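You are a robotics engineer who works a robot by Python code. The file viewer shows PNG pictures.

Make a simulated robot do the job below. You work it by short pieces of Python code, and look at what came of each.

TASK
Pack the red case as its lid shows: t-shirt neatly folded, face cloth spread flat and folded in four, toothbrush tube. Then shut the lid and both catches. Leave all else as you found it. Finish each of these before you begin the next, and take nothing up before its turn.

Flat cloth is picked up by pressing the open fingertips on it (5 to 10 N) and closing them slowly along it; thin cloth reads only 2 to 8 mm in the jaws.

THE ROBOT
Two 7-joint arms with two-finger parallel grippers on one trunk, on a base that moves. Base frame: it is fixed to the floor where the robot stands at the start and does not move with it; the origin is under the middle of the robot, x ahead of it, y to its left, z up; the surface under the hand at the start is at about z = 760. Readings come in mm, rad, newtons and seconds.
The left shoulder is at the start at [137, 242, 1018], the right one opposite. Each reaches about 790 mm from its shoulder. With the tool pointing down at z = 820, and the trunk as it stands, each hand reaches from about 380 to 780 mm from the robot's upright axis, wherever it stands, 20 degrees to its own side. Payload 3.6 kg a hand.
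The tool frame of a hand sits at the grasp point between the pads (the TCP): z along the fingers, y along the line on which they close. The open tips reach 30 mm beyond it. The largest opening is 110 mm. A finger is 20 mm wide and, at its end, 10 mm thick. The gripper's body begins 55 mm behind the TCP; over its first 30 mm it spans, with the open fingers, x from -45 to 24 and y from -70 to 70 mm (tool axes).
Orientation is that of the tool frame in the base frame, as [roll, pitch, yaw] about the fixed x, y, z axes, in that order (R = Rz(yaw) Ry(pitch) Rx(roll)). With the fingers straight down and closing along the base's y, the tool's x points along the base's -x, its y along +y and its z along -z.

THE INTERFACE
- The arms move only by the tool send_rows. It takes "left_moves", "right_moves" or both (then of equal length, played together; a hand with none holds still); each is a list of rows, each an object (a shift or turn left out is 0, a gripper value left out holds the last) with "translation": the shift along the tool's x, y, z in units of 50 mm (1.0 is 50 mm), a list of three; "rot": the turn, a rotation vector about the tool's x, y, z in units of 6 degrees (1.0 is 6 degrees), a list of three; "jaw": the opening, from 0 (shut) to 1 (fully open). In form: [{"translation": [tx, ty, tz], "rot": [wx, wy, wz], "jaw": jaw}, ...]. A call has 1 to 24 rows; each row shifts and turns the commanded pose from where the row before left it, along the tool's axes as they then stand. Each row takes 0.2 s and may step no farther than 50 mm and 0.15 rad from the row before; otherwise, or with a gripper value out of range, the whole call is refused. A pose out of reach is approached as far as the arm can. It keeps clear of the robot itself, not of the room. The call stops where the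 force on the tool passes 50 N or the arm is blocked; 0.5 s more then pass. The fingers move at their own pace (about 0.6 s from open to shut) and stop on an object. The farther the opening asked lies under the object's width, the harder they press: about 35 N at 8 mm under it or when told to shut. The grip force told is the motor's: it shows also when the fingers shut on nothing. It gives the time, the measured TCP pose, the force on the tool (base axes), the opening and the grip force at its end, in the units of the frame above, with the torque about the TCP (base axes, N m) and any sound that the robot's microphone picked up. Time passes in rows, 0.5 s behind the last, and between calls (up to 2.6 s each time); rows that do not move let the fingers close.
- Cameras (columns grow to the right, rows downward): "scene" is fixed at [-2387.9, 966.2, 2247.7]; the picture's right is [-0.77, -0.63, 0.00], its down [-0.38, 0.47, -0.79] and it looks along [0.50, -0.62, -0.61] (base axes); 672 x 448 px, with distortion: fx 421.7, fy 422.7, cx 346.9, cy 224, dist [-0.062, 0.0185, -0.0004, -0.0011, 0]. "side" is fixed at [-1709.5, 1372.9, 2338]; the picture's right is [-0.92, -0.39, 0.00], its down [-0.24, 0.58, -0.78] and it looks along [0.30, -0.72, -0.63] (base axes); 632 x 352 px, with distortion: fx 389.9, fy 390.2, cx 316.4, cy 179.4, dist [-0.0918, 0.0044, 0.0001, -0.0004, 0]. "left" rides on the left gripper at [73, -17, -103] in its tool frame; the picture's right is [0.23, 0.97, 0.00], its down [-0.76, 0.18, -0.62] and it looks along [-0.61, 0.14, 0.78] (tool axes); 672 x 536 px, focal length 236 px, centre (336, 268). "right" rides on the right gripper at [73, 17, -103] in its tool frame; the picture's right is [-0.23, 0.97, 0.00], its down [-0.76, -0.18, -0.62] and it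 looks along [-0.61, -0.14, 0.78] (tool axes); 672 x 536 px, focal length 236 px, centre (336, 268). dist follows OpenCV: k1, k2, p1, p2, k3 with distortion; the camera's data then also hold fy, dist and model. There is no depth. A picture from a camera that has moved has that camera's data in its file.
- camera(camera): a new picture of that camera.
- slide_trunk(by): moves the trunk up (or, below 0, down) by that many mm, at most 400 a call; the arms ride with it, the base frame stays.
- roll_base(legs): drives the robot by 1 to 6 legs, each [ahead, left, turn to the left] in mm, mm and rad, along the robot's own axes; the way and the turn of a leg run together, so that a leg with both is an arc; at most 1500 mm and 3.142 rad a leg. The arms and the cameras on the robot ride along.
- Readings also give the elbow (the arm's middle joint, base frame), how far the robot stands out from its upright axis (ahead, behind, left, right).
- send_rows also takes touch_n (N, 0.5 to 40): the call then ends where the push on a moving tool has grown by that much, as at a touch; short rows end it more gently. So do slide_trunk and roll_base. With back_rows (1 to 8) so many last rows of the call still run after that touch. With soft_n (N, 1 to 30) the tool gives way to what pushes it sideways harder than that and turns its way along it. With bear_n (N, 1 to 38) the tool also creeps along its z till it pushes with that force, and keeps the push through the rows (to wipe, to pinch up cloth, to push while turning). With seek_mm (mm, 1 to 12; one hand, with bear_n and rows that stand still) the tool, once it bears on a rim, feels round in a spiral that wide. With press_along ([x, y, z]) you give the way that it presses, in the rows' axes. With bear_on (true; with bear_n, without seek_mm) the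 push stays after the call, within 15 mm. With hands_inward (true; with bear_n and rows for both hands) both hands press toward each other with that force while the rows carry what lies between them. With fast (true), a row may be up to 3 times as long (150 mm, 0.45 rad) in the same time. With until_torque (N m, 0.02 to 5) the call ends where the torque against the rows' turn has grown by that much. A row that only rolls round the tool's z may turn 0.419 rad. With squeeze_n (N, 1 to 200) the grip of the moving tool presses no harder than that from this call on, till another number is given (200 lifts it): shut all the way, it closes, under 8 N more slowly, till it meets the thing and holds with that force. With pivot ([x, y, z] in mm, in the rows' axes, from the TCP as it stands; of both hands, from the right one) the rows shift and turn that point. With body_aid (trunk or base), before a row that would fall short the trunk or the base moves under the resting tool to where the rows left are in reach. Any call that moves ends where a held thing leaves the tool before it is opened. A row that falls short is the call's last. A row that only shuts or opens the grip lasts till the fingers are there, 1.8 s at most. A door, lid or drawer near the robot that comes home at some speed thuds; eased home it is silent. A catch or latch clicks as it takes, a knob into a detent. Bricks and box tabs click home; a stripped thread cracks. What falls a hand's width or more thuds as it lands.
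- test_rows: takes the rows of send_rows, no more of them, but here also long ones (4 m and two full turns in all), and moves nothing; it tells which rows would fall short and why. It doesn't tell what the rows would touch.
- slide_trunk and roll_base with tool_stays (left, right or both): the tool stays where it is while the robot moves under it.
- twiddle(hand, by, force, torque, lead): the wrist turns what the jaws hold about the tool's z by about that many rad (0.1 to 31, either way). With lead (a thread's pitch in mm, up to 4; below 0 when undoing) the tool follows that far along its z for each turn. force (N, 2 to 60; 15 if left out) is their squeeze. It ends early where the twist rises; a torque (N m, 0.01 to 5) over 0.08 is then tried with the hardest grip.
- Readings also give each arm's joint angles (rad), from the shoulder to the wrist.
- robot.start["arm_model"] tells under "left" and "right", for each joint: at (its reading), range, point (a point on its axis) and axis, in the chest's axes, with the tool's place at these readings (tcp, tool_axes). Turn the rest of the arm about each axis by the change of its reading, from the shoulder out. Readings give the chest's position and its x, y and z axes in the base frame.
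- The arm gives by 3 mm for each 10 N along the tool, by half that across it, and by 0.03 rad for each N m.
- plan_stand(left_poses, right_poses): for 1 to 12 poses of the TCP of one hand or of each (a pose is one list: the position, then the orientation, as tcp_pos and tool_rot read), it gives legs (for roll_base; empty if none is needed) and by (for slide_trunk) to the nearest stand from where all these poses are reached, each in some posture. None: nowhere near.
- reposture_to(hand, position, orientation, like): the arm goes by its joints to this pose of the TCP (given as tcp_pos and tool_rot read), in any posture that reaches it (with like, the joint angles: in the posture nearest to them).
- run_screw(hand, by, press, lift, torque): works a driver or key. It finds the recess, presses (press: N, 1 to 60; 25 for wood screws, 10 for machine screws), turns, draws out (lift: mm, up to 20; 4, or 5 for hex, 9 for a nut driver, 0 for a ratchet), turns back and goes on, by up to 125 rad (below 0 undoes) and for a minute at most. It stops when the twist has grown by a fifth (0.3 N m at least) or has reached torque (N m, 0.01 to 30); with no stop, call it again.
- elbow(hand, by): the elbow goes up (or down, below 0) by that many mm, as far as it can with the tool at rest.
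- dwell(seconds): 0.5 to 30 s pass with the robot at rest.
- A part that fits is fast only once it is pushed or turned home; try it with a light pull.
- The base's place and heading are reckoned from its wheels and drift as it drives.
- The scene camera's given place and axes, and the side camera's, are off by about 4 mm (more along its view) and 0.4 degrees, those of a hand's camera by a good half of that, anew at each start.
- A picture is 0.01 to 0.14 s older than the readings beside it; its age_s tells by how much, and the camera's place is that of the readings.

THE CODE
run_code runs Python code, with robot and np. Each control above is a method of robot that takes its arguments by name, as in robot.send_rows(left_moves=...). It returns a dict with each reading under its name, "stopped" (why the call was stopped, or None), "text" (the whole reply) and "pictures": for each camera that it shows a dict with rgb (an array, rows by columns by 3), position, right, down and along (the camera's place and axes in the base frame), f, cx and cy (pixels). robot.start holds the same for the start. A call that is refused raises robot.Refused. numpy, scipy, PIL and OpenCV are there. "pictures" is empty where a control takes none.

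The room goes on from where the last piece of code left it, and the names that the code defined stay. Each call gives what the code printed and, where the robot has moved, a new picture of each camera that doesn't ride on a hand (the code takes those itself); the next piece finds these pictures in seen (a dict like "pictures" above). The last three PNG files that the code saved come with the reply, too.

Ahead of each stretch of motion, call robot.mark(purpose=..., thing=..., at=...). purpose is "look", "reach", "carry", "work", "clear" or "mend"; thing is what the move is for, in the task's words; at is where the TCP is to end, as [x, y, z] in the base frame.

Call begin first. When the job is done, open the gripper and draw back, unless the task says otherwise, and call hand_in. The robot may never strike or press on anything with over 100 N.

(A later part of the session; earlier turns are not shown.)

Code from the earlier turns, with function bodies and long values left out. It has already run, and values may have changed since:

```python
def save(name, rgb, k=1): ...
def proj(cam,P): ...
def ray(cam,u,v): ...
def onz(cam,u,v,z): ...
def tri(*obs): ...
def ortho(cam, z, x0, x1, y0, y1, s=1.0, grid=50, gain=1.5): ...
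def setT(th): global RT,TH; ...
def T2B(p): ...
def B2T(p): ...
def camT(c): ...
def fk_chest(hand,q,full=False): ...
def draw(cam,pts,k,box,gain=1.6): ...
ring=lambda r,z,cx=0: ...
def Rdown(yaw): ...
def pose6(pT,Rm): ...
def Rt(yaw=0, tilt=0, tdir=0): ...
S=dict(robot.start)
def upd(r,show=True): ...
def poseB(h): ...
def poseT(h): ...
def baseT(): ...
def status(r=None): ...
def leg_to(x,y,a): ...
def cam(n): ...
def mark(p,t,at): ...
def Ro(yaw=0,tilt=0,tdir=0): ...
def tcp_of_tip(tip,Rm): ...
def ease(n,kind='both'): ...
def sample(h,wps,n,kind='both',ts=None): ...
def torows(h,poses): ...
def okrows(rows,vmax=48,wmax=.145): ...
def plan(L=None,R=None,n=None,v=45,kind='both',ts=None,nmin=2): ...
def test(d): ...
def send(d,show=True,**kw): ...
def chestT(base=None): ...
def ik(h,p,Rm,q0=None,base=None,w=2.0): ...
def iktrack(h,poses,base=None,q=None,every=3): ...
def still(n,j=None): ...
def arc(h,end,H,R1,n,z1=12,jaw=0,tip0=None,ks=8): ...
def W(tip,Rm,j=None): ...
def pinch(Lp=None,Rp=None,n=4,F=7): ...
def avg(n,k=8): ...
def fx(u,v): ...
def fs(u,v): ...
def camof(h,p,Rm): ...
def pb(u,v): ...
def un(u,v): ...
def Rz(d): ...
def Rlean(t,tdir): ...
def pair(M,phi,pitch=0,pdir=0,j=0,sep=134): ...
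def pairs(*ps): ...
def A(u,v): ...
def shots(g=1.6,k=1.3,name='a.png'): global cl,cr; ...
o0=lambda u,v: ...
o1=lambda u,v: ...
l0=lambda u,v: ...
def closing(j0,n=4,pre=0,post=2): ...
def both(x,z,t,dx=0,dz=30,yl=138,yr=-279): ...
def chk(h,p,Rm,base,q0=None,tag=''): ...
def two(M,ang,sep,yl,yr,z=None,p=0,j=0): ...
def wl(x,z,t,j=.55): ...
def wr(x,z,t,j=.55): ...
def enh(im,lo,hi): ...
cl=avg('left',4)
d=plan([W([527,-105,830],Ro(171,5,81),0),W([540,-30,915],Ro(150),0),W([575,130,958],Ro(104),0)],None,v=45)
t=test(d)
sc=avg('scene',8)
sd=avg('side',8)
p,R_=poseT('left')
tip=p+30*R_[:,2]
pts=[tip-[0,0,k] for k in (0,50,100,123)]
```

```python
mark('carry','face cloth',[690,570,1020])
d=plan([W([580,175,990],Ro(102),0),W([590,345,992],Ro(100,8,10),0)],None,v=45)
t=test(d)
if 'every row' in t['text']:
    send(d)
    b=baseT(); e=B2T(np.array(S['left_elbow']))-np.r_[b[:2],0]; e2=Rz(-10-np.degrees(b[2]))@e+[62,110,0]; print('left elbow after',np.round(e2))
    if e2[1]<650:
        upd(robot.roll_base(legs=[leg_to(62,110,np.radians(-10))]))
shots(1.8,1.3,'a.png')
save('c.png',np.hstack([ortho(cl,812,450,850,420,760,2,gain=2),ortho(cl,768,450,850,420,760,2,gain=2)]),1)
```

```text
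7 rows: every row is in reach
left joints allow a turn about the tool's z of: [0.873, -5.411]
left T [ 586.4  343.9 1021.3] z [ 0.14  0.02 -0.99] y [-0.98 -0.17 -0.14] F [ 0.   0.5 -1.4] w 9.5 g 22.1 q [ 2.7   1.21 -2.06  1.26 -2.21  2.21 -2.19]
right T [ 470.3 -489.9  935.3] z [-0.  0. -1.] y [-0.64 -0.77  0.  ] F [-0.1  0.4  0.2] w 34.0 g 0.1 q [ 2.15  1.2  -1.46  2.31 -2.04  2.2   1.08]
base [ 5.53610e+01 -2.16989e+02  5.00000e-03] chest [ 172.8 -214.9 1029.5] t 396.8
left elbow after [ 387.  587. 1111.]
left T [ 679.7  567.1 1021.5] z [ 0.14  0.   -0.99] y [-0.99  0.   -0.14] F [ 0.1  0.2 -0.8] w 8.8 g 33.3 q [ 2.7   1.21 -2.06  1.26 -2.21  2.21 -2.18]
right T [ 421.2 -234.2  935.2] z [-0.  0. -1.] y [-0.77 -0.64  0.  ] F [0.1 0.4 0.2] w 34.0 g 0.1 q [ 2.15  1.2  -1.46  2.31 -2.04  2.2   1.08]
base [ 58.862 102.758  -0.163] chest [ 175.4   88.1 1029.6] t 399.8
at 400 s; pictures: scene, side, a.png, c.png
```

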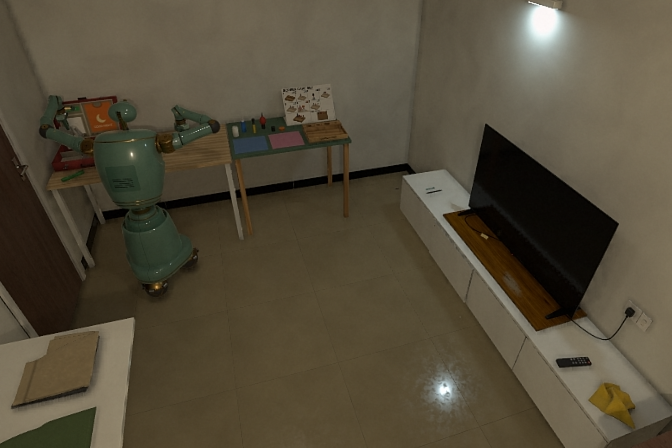

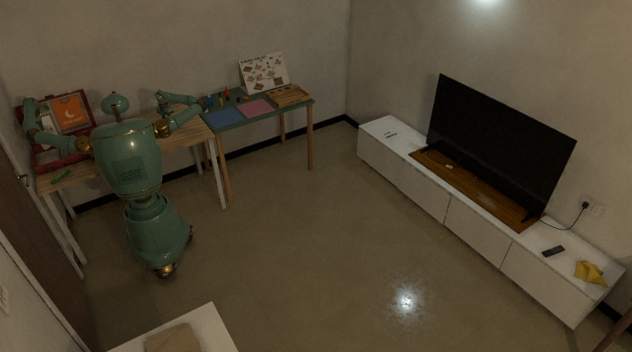

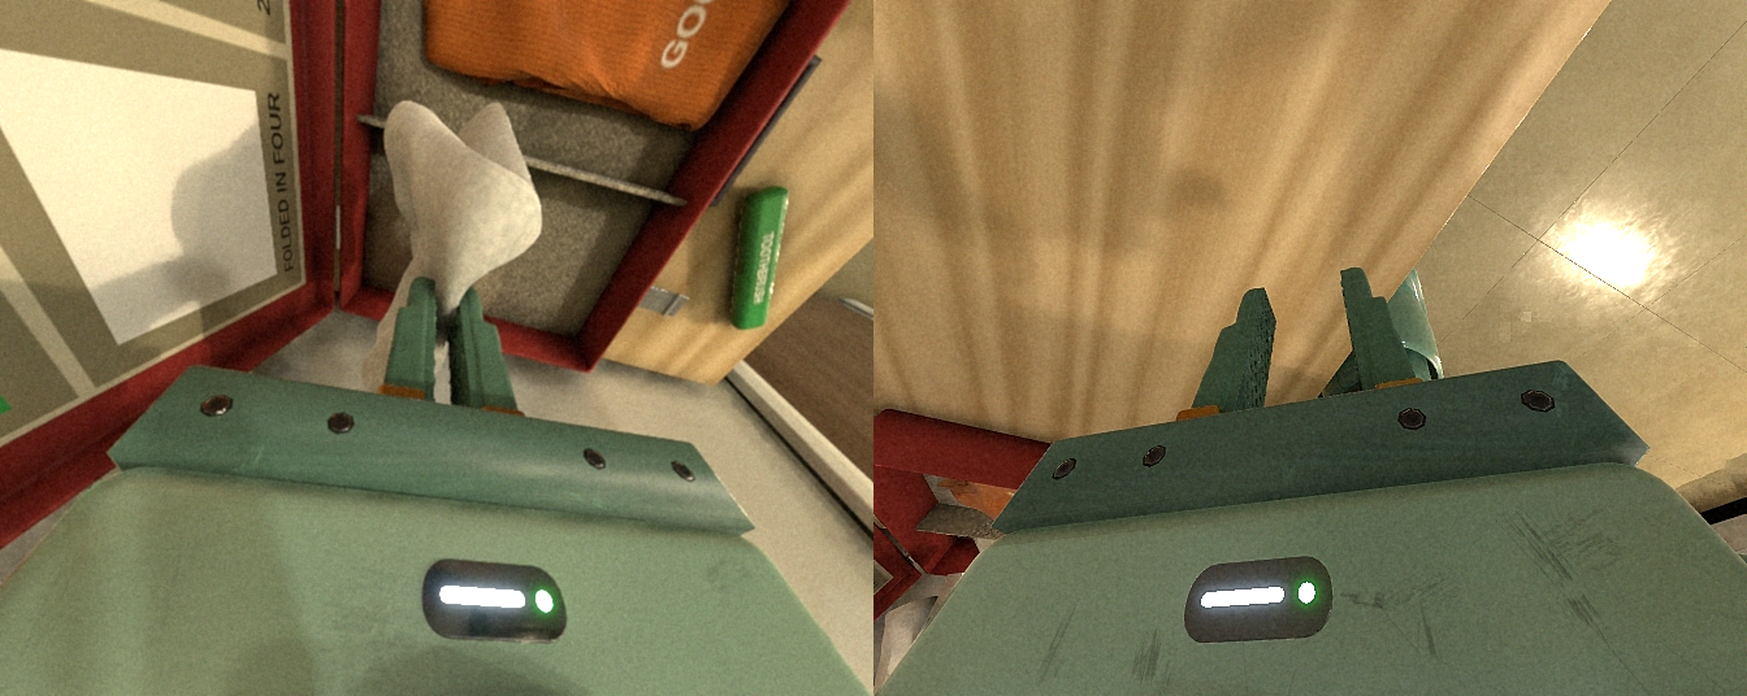

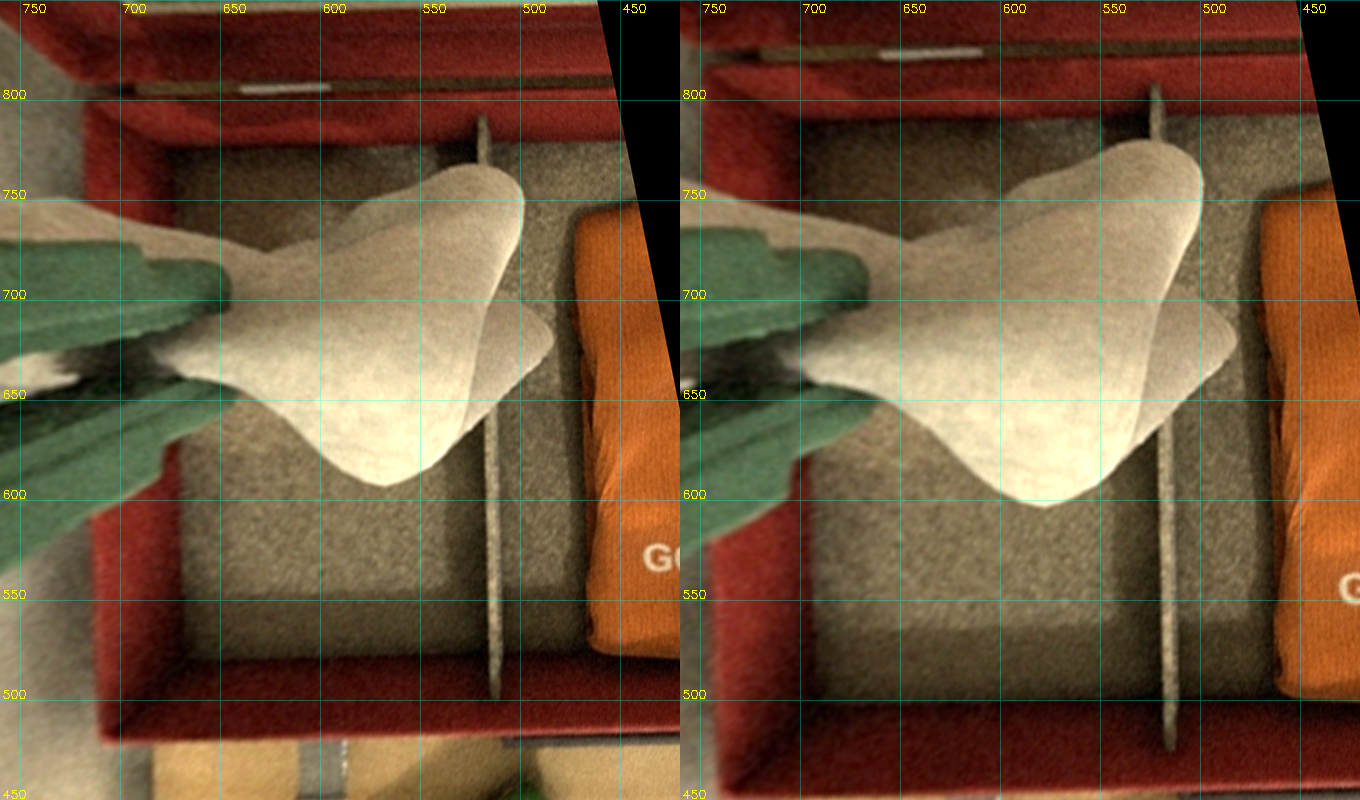

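```python
mark('carry','face cloth',[640,602,892])
yw=91.4
d=plan([W([738,600,970],Ro(yw,12,0),0),W([750,604,922],Ro(yw,14,0),0),W([722,604,908],Ro(yw,12,0),0),W([680,603,890],Ro(yw,8,0),0),W([640,602,862],Ro(yw,4,0),0)],None,n=12)
t=test(d)
if 'every row' in t['text']: send(d)
print(np.round(B2T(np.array(S['left_elbow']))))
shots(2.0,1.3,'a.png')
save('c.png',ortho(cl,800,450,850,420,760,2,gain=2),1)
```

```text
12 rows: every row is in reach
left joints allow a turn about the tool's z of: [0.873, -5.061]
left T [637.6 601.9 891.9] z [ 0.07 -0.   -1.  ] y [-1.   -0.02 -0.07] F [ 0.5  0.5 -0.5] w 8.8 g 33.5 q [ 2.44  1.48 -1.97  1.48 -2.21  2.   -2.05]
right T [ 421.1 -234.   935.3] z [-0.  0. -1.] y [-0.77 -0.64  0.  ] F [0.1 0.3 0.4] w 34.0 g 0.1 q [ 2.15  1.2  -1.46  2.31 -2.04  2.2   1.08]
base [ 58.89  102.896  -0.163] chest [ 175.4   88.3 1029.6] t 403.2
[ 337.  618. 1042.]
at 404 s; pictures: scene, side, a.png, c.png
```

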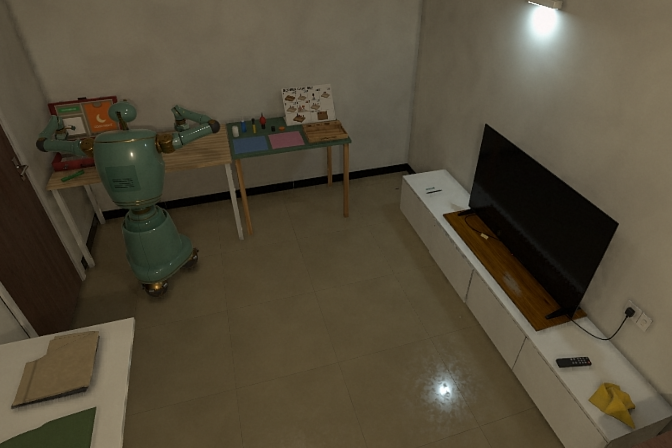

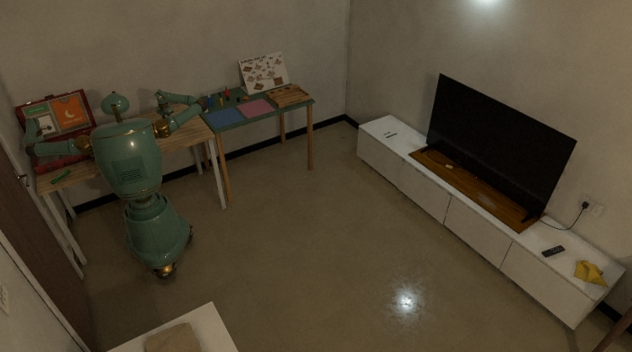

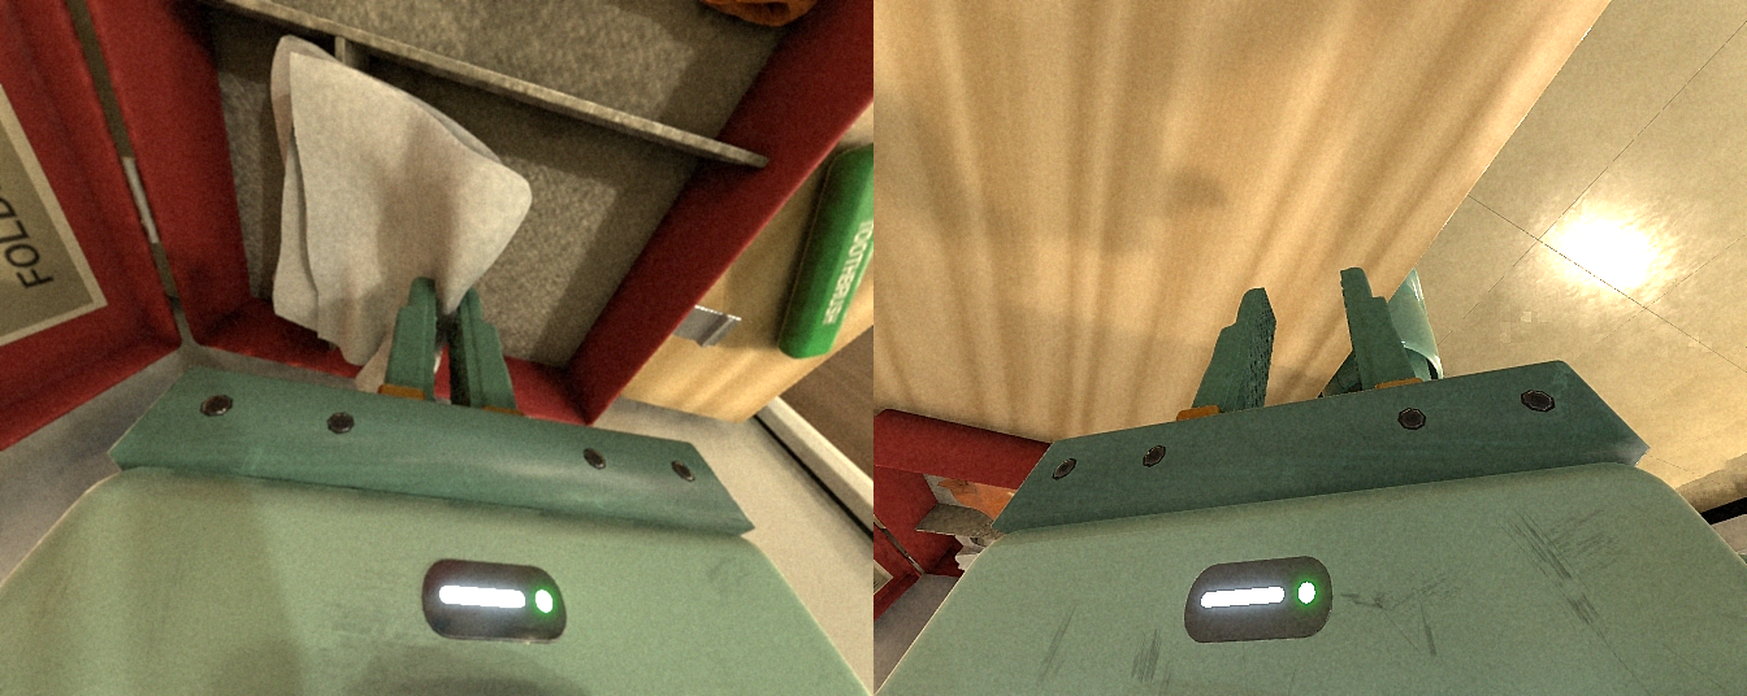

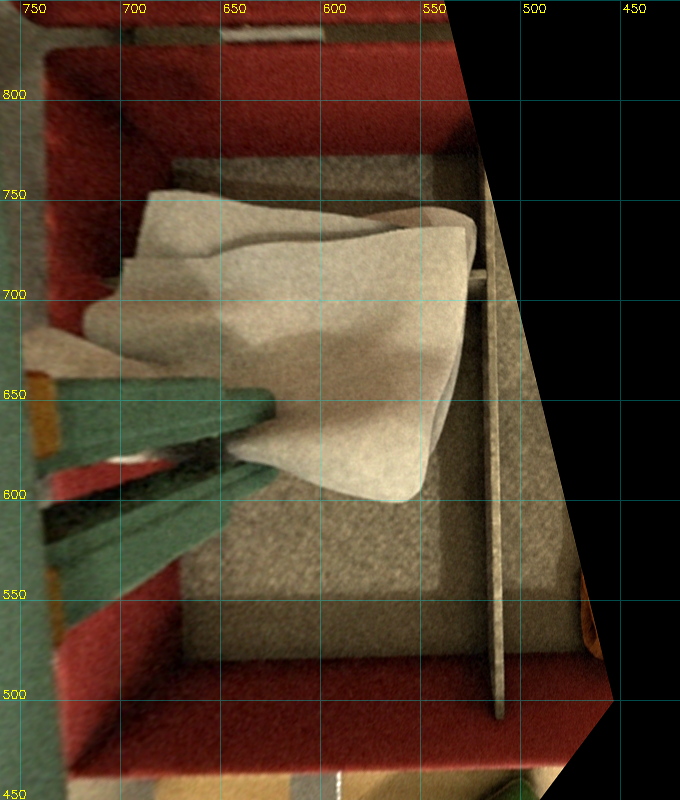

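```python
mark('carry','face cloth',[560,600,812])
d=plan([W([607,601,833],Ro(yw,0,0),0),W([578,600,803],Ro(yw,-3,0),0),W([558,599,784],Ro(yw,-4,0),0)],None,n=7)
t=test(d)
if 'every row' in t['text']: send(d)
print(np.round(B2T(np.array(S['left_elbow']))))
shots(2.2,1.3,'a.png')
save('c.png',ortho(cl,780,450,850,420,760,2,gain=2.2),1)
```

```text
7 rows: every row is in reach
left joints allow a turn about the tool's z of: [1.047, -5.061]
left T [560.3 598.5 815.5] z [-0.07 -0.   -1.  ] y [-1.   -0.02  0.07] F [1.  0.7 3.4] w 8.5 g 33.0 q [ 2.32  1.67 -2.01  1.71 -2.25  1.99 -1.99]
right T [ 421.1 -234.3  935.1] z [-0.  0. -1.] y [-0.77 -0.64  0.  ] F [0.2 0.4 0.2] w 34.0 g 0.1 q [ 2.15  1.2  -1.46  2.31 -2.04  2.2   1.08]
base [ 58.89  102.896  -0.163] chest [ 175.2   88.  1029.6] t 405.6
[ 285.  632. 1010.]
at 406 s; pictures: scene, side, a.png, c.png
```

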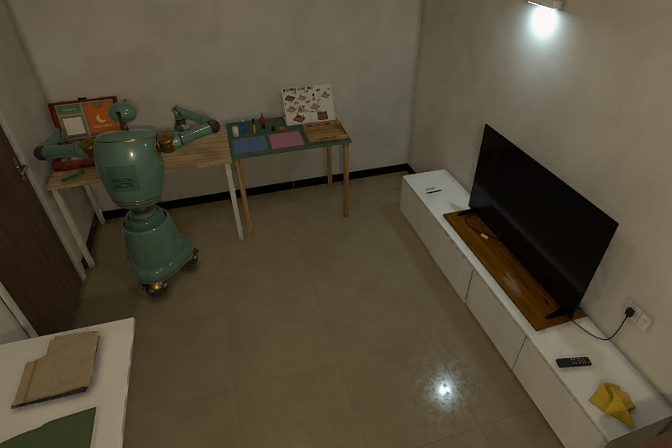

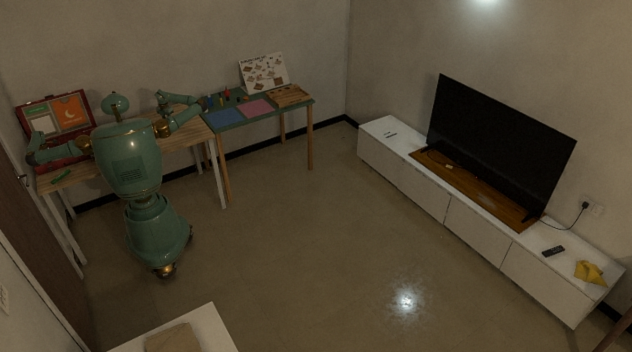

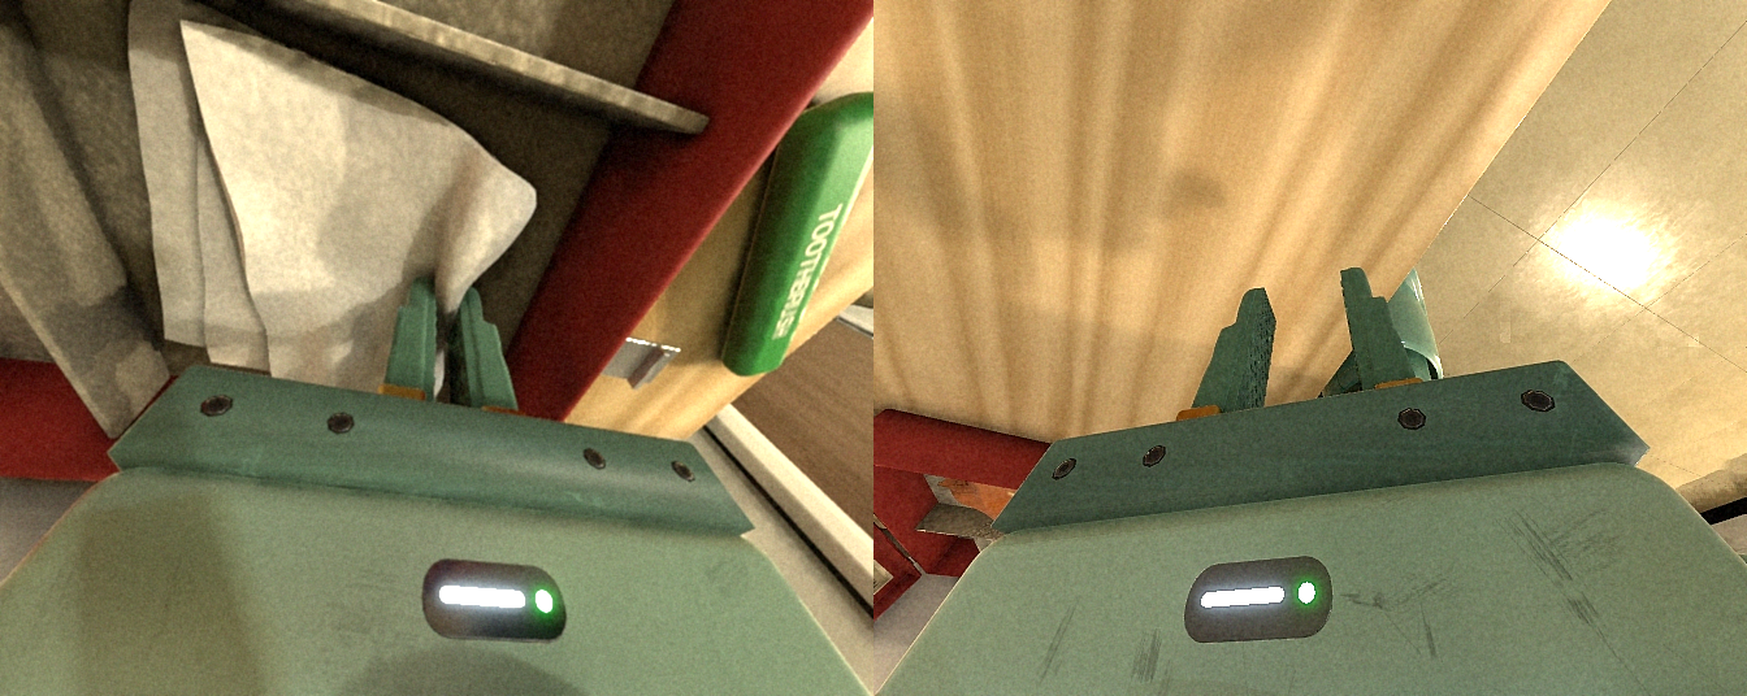

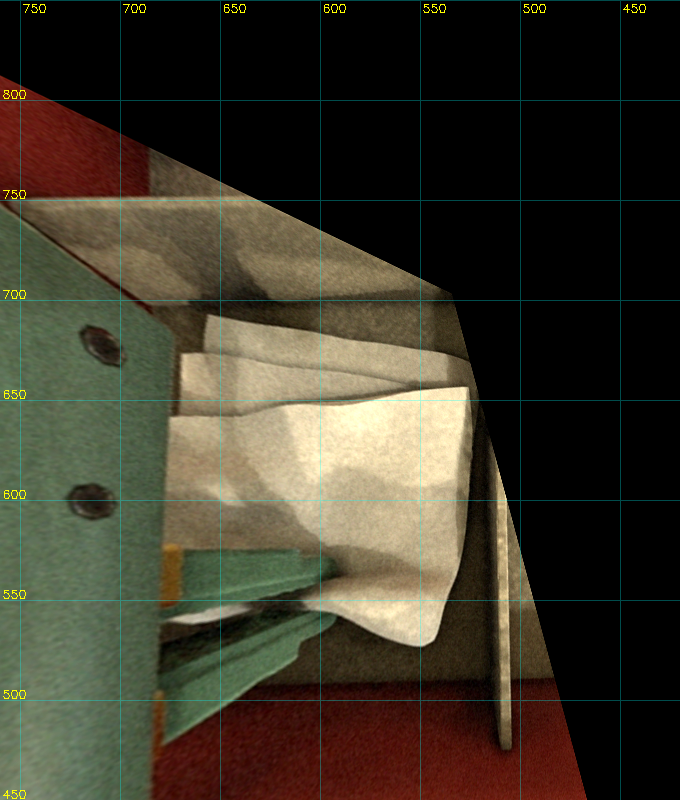

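```python
d=plan([W([544,601,788],Ro(yw,-4,0),0)],None,n=2); send(d,show=False)
mark('clear','face cloth',[600,600,900])
d=plan([W([545,601,792],Ro(yw,-4,0),.3),W([548,601,835],Ro(yw,-2,0),.3),W([600,610,875],Ro(yw),.3)],None,n=6)
for r_ in d['left_moves']: r_['jaw']=.3
d['left_moves']=still(2,.3)+d['left_moves']
t=test(d)
if 'every row' in t['text']: send(d)
cl=avg('left',6); cl3=cl
save('a.png',enh(draw(cl,[],2.5,(120,0,560,330),2.0),20,230),1)
save('c.png',enh(ortho(cl,780,470,740,480,720,3.5,gain=2.0),20,230),1)
```

```text
8 rows: every row is in reach
left joints allow a turn about the tool's z of: [0.698, -5.061]
left T [600.9 609.4 905.2] z [-0.01 -0.   -1.  ] y [-1.   -0.02  0.01] F [-0.1  0.4  0. ] w 32.5 g 0.0 q [ 2.36  1.54 -1.82  1.54 -2.37  2.25 -2.2 ]
right T [ 421.1 -234.   935.3] z [-0.  0. -1.] y [-0.77 -0.64  0.  ] F [0.2 0.1 0.1] w 34.0 g 0.1 q [ 2.15  1.2  -1.46  2.31 -2.04  2.2   1.08]
base [ 58.807 102.841  -0.163] chest [ 175.2   88.3 1029.7] t 408.8
at 409 s; pictures: scene, side, a.png, c.png
```

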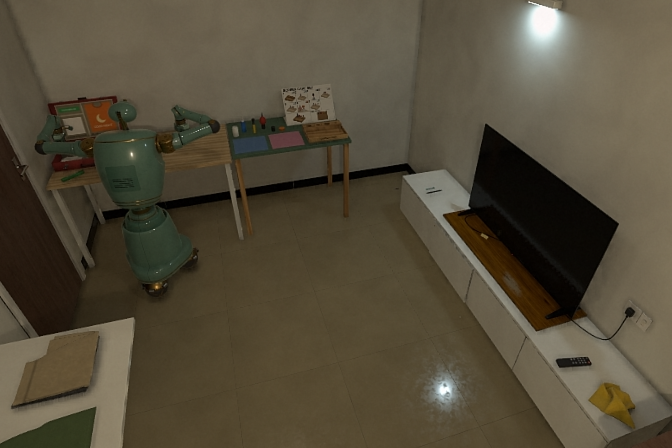

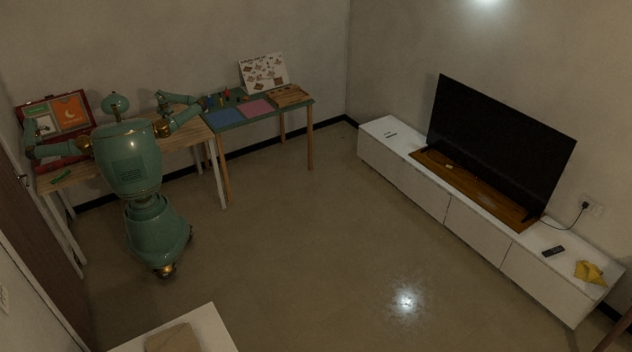

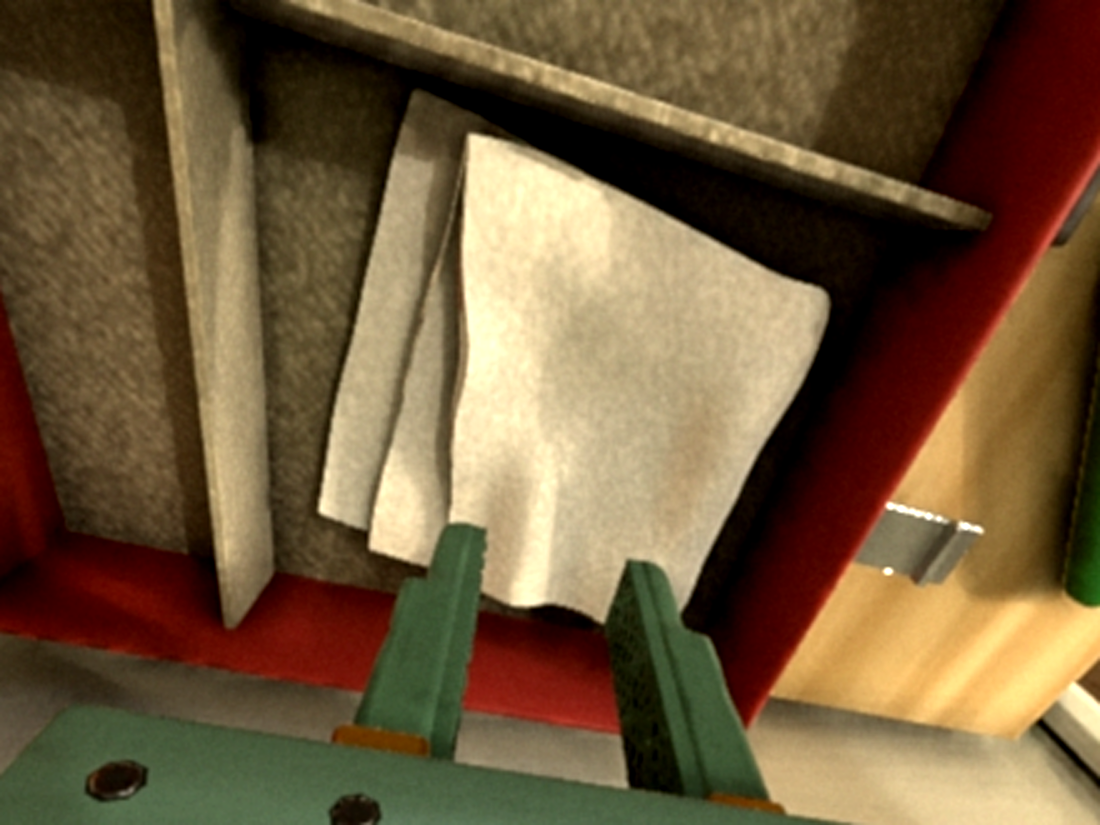

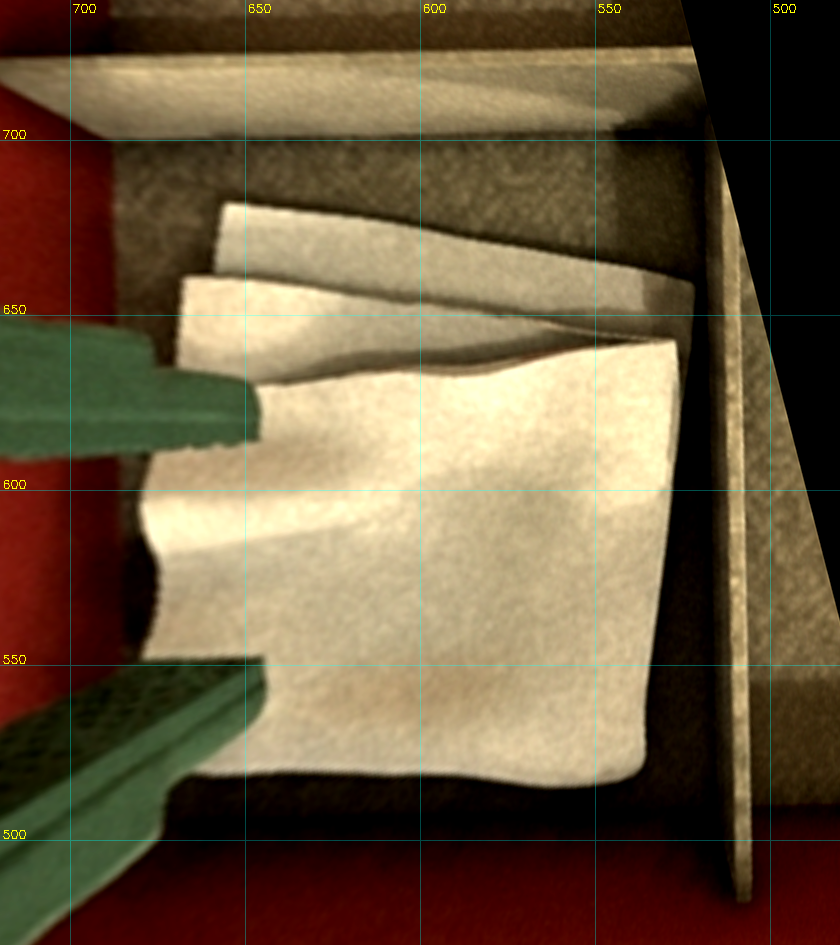

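```python
mark('mend','face cloth (top layer short at one corner)',[620,635,842])
d=plan([W([619,636,812],Ro(yw,0,0),.33)],None,n=3); t=test(d); send(d)
cl=avg('left',8); cl4=cl
save('a.png',enh(draw(cl,[],3.2,(150,20,520,330),2.0),20,230),1)
save('c.png',np.hstack([enh(ortho(cl3,785,500,720,500,710,3.5,gain=2.0),20,240),enh(ortho(cl,785,500,720,500,710,3.5,gain=2.0),20,240)]),1)
print(cl3['position'],cl['position'])
```

```text
3 rows: every row is in reach
left joints allow a turn about the tool's z of: [0.873, -5.061]
left T [619.2 636.8 841.6] z [ 0.  0. -1.] y [-1.   -0.03 -0.  ] F [ 0.2  0.1 -0.2] w 35.5 g 0.0 q [ 2.21  1.51 -1.88  1.4  -2.17  1.92 -2.11]
right T [ 421.2 -234.1  935.3] z [-0.  0. -1.] y [-0.77 -0.64  0.  ] F [0.  0.4 0.4] w 34.0 g 0.0 q [ 2.15  1.2  -1.46  2.31 -2.04  2.2   1.08]
base [ 58.89  102.896  -0.163] chest [ 175.4   88.3 1029.7] t 409.7
[ 620.22015288  537.03088548 1009.2       ] [638.78145695 564.06656544 945.4       ]
at 410 s; pictures: scene, side, a.png, c.png
```

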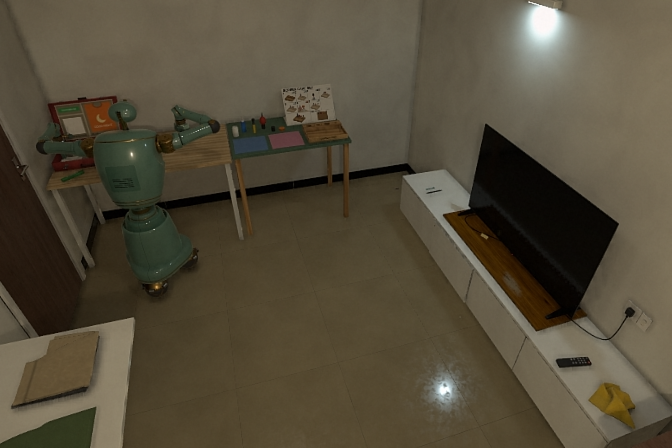

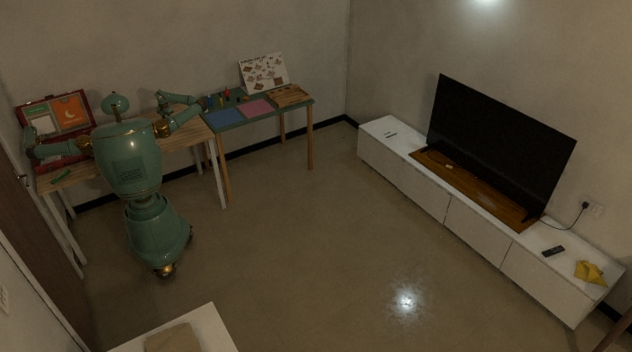

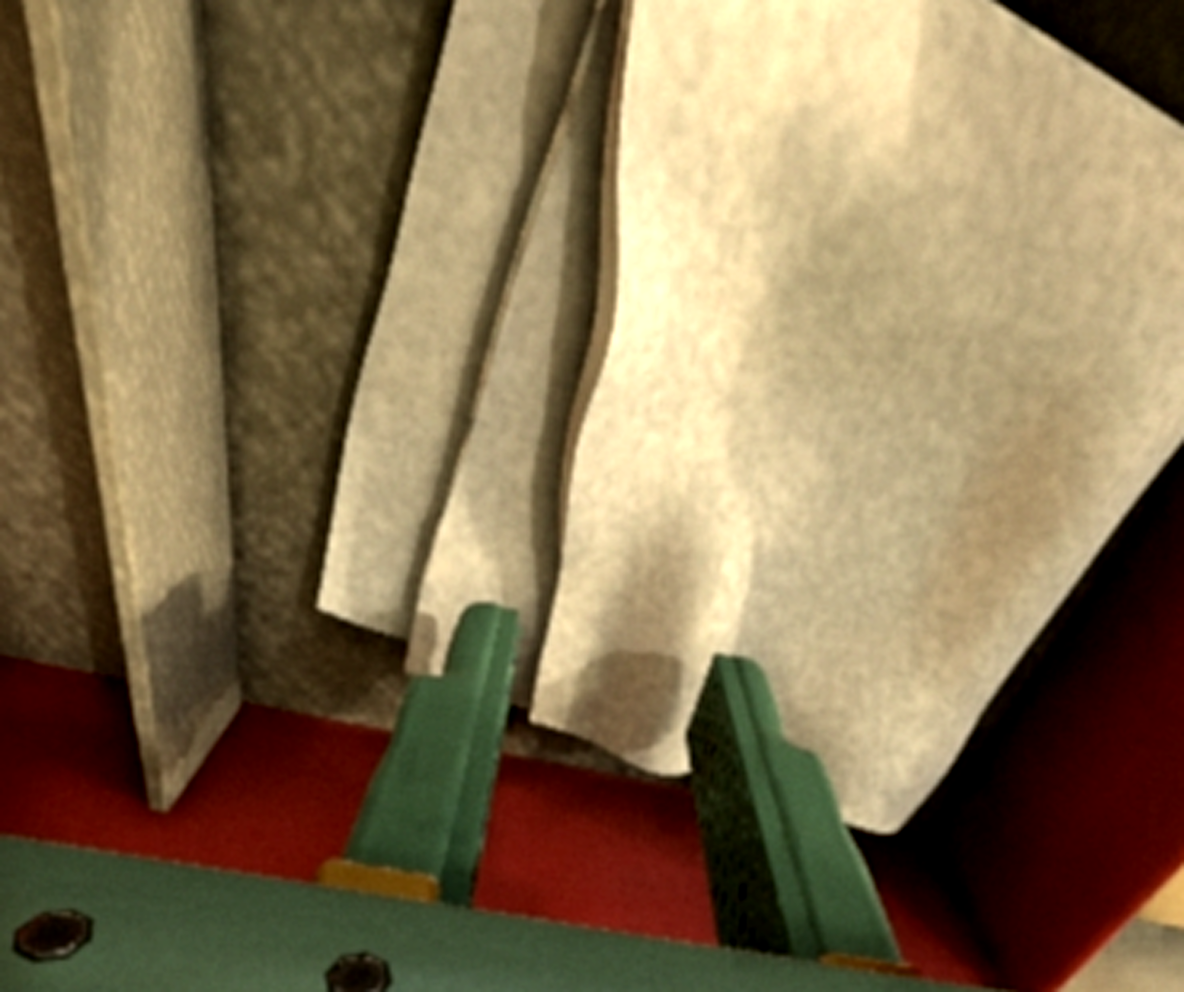

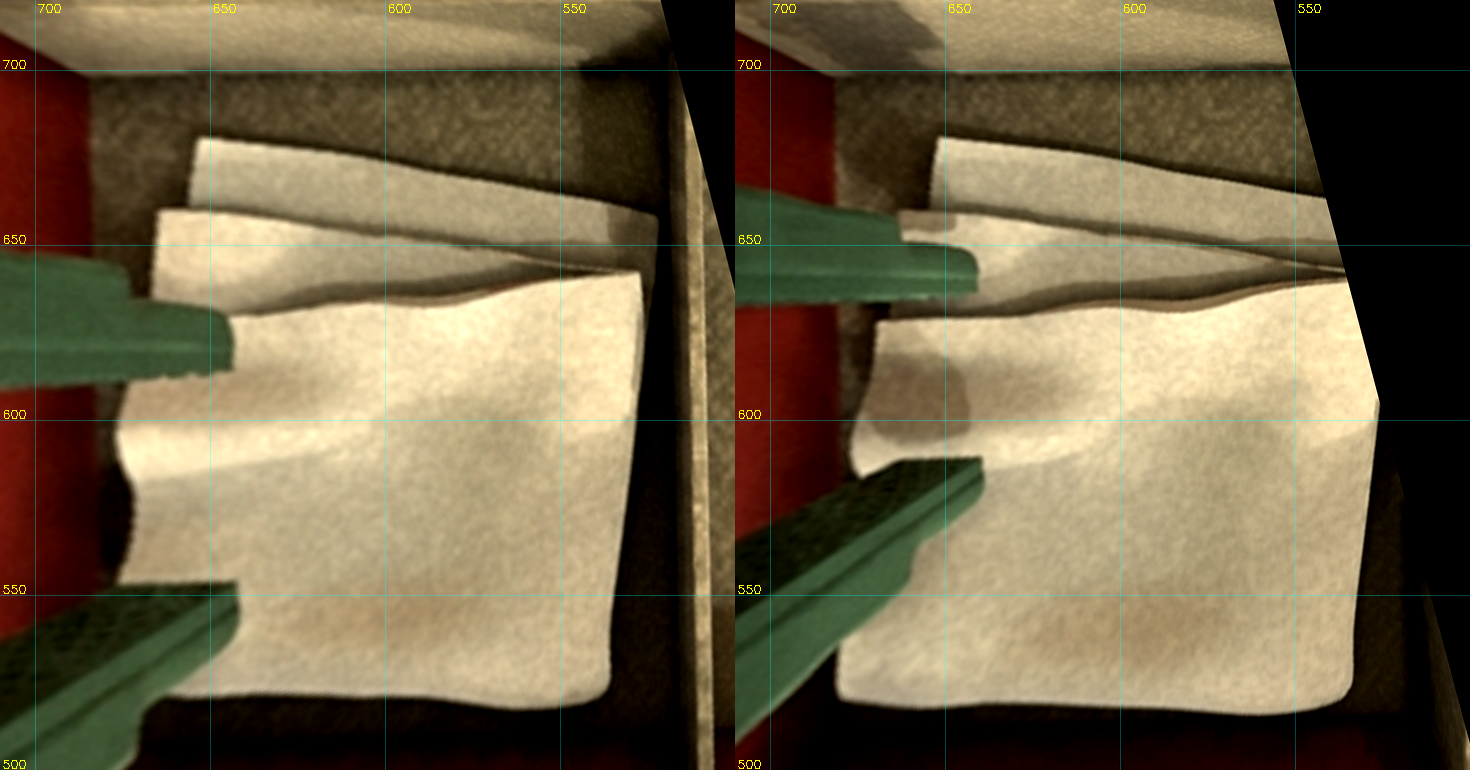

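```python
d=plan([W([620,640,790],Ro(yw,0,0),.33)],None,n=2); send(d,show=False)
r=send({'left_moves':still(7,.33)},bear_n=2)
print(S.get('left_mean force'))
cl=avg('left',6)
save('a.png',enh(draw(cl,[],4,(200,60,500,330),2.0),20,240),1)
```

```text
left joints allow a turn about the tool's z of: [0.873, -5.061]
left T [619.2 640.3 815. ] z [-0. -0. -1.] y [-1.   -0.02  0.  ] F [-0.  -0.1  0.9] w 35.5 g 0.0 q [ 2.15  1.51 -1.9   1.38 -2.11  1.81 -2.08]
right T [ 421.2 -234.1  935.2] z [-0.  0. -1.] y [-0.77 -0.64  0.  ] F [0.1 0.3 0.2] w 34.0 g 0.0 q [ 2.15  1.2  -1.46  2.31 -2.04  2.2   1.08]
base [ 58.807 102.841  -0.163] chest [ 175.3   88.2 1029.7] t 412.2
[-0.06, 0.2, -0.03]
at 412 s; pictures: scene, side, a.png
```

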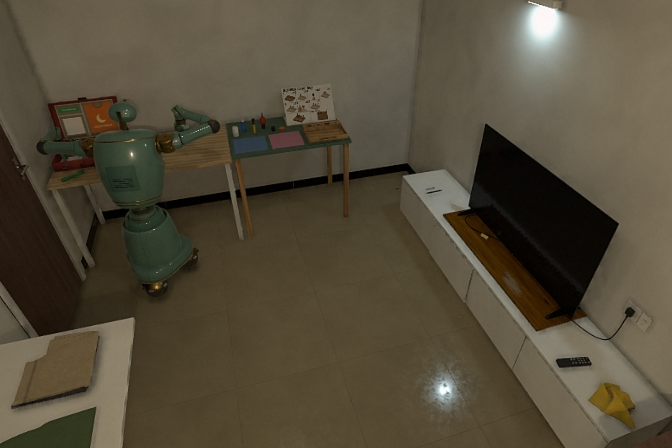

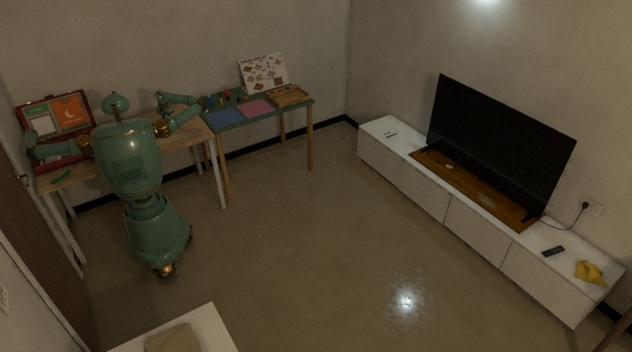

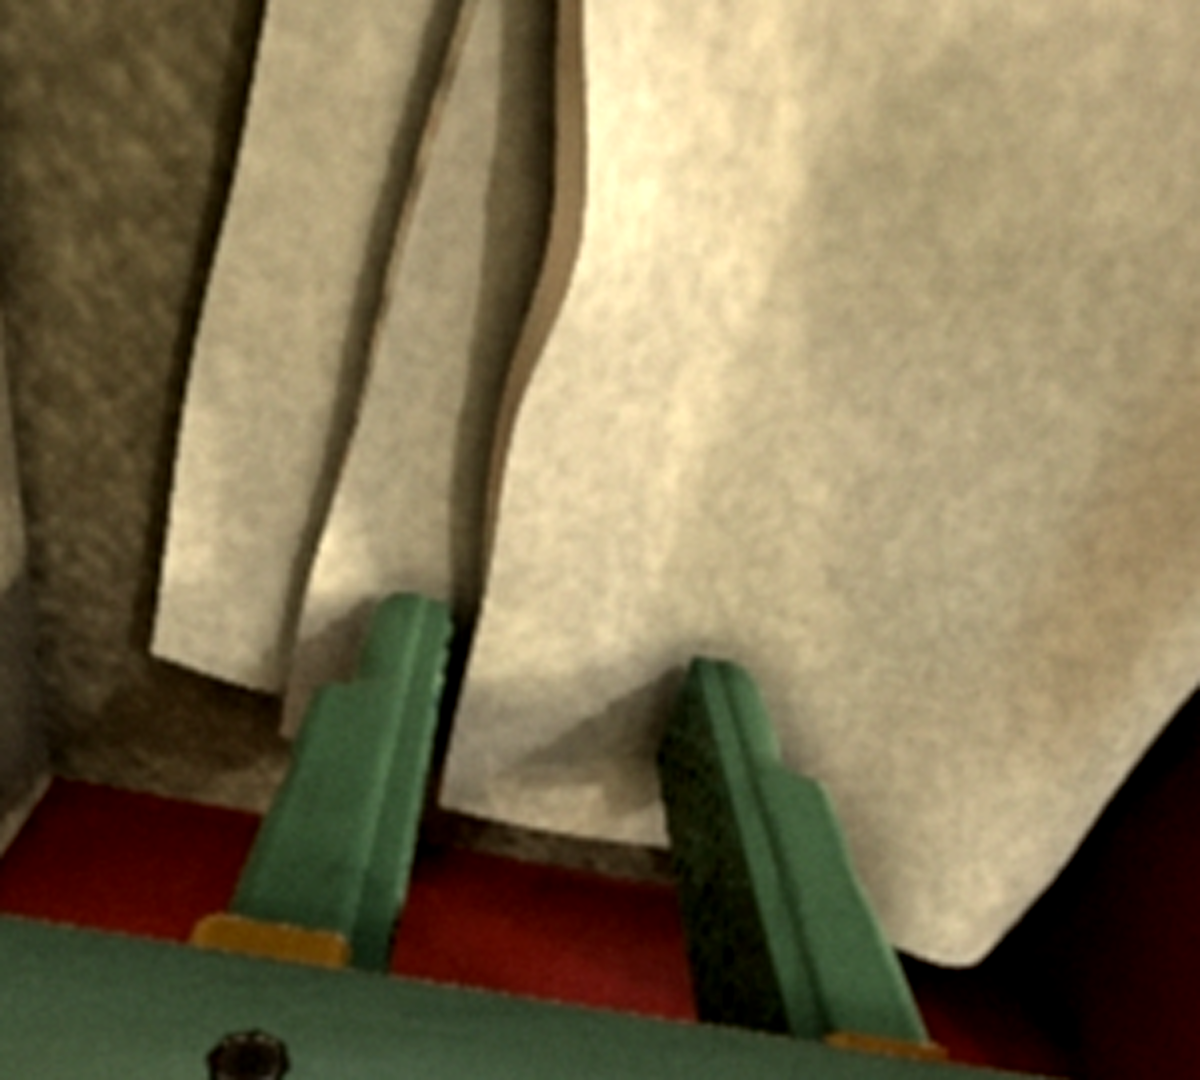

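```python
p,R_=poseT('left')
poses=[(p+[-dx,0,0.6],R_,j) for dx,j in [(3.5,.27),(7,.2),(10.5,.14),(14,0)]]
rows=torows('left',poses)+still(2,0)
send({'left_moves':rows})
cl=avg('left',6)
save('a.png',enh(draw(cl,[],4,(200,60,500,330),2.0),20,240),1)
```

```text
left joints allow a turn about the tool's z of: [0.873, -5.061]
left T [605.1 640.1 815.9] z [ 0.    0.01 -1.  ] y [-1.   -0.02 -0.  ] F [0.6 0.3 0.2] w 6.0 g 7.4 q [ 2.15  1.56 -1.88  1.45 -2.14  1.83 -2.07]
right T [ 421.2 -234.1  935.2] z [-0.  0. -1.] y [-0.77 -0.64  0.  ] F [-0.1  0.2  0.4] w 34.0 g 0.0 q [ 2.15  1.2  -1.46  2.31 -2.04  2.2   1.08]
base [ 58.89  102.896  -0.163] chest [ 175.3   88.2 1029.7] t 413.7
at 414 s; pictures: scene, side, a.png
```

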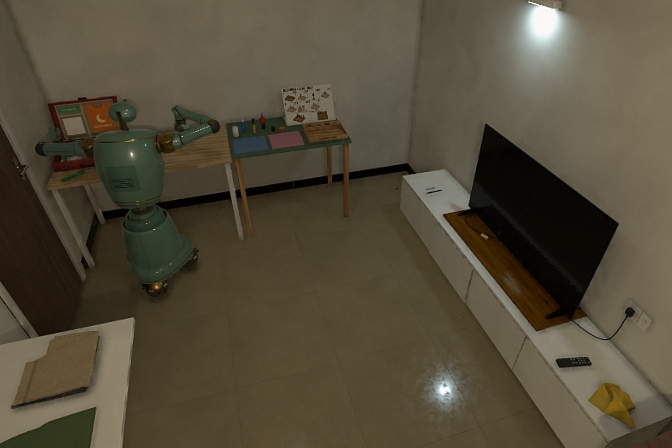

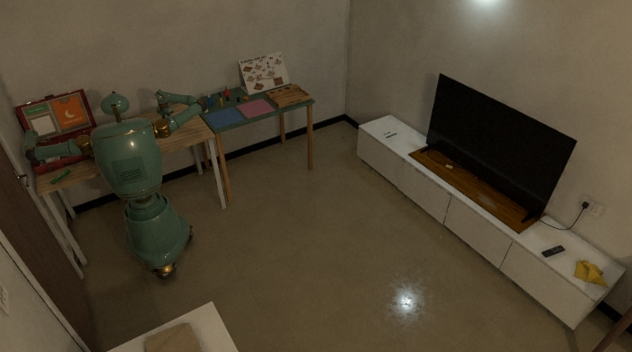

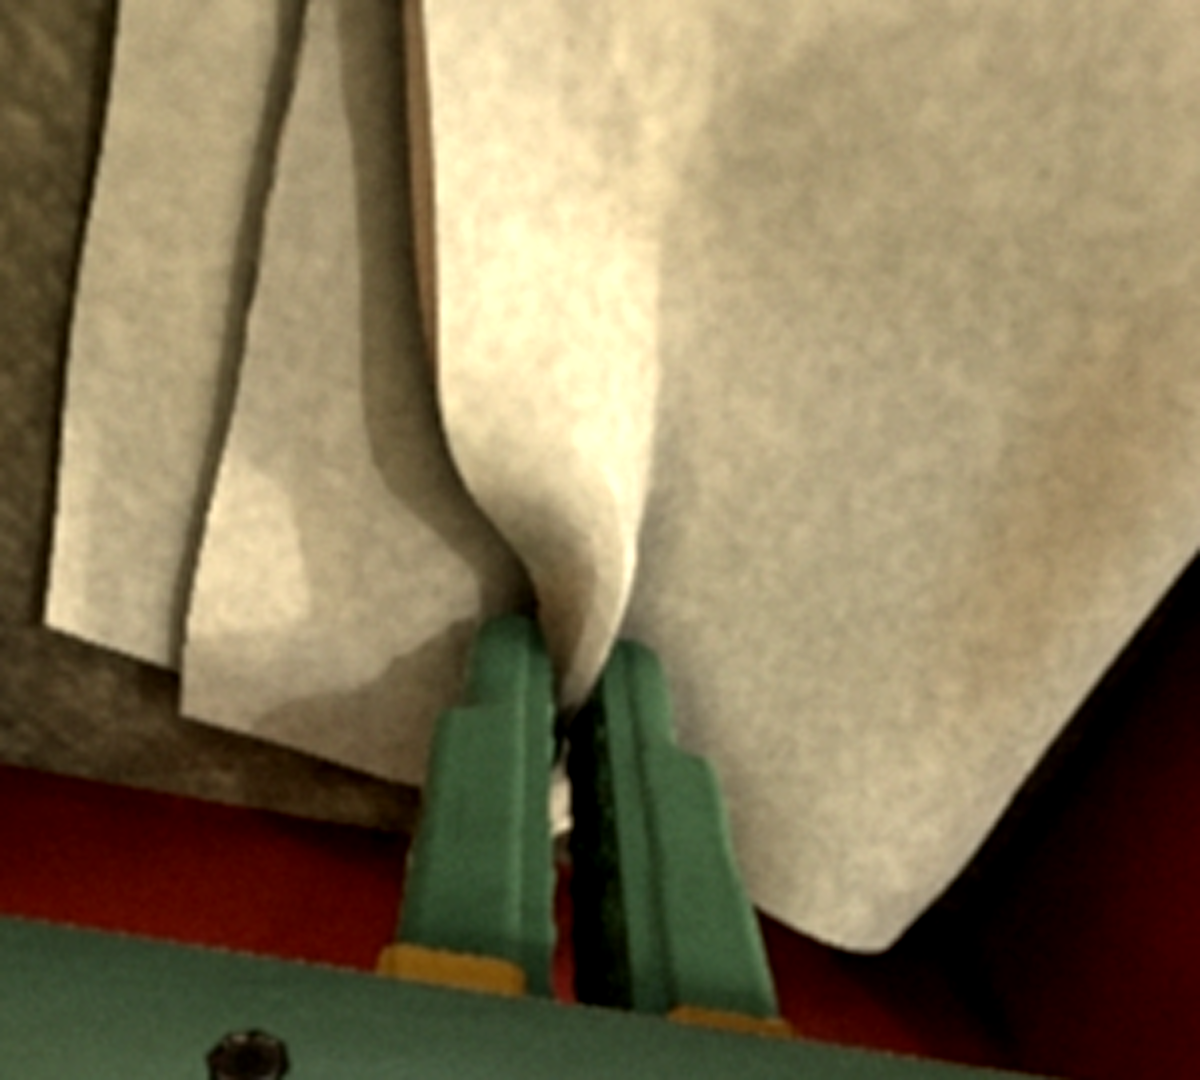

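```python
mark('work','face cloth (draw the top layer even)',[646,634,826])
d=plan([([610,640,828],Ro(yw),0),([630,637,831],Ro(yw-3),0),([646,634,827],Ro(yw-6),0)],None,n=5); test(d); send(d)
cl=avg('left',6)
save('a.png',enh(draw(cl,[],3.2,(200,20,570,330),2.0),20,240),1)
save('c.png',enh(ortho(cl,785,500,720,500,710,3.5,gain=2.0),20,240),1)
```

```text
5 rows: every row is in reach
left joints allow a turn about the tool's z of: [0.698, -5.236]
left T [646.5 634.9 826.5] z [-0. -0. -1.] y [-1.    0.08  0.  ] F [-0.2  0.6 -0.1] w 5.8 g 7.1 q [ 2.12  1.41 -1.86  1.27 -2.09  1.83 -2.21]
right T [ 421.3 -234.1  935.2] z [-0.  0. -1.] y [-0.77 -0.64  0.  ] F [-0.1  0.4  0.4] w 34.0 g 0.1 q [ 2.15  1.2  -1.46  2.31 -2.04  2.2   1.08]
base [ 58.807 102.841  -0.163] chest [ 175.4   88.3 1029.7] t 415.1
at 415 s; pictures: scene, side, a.png, c.png
```

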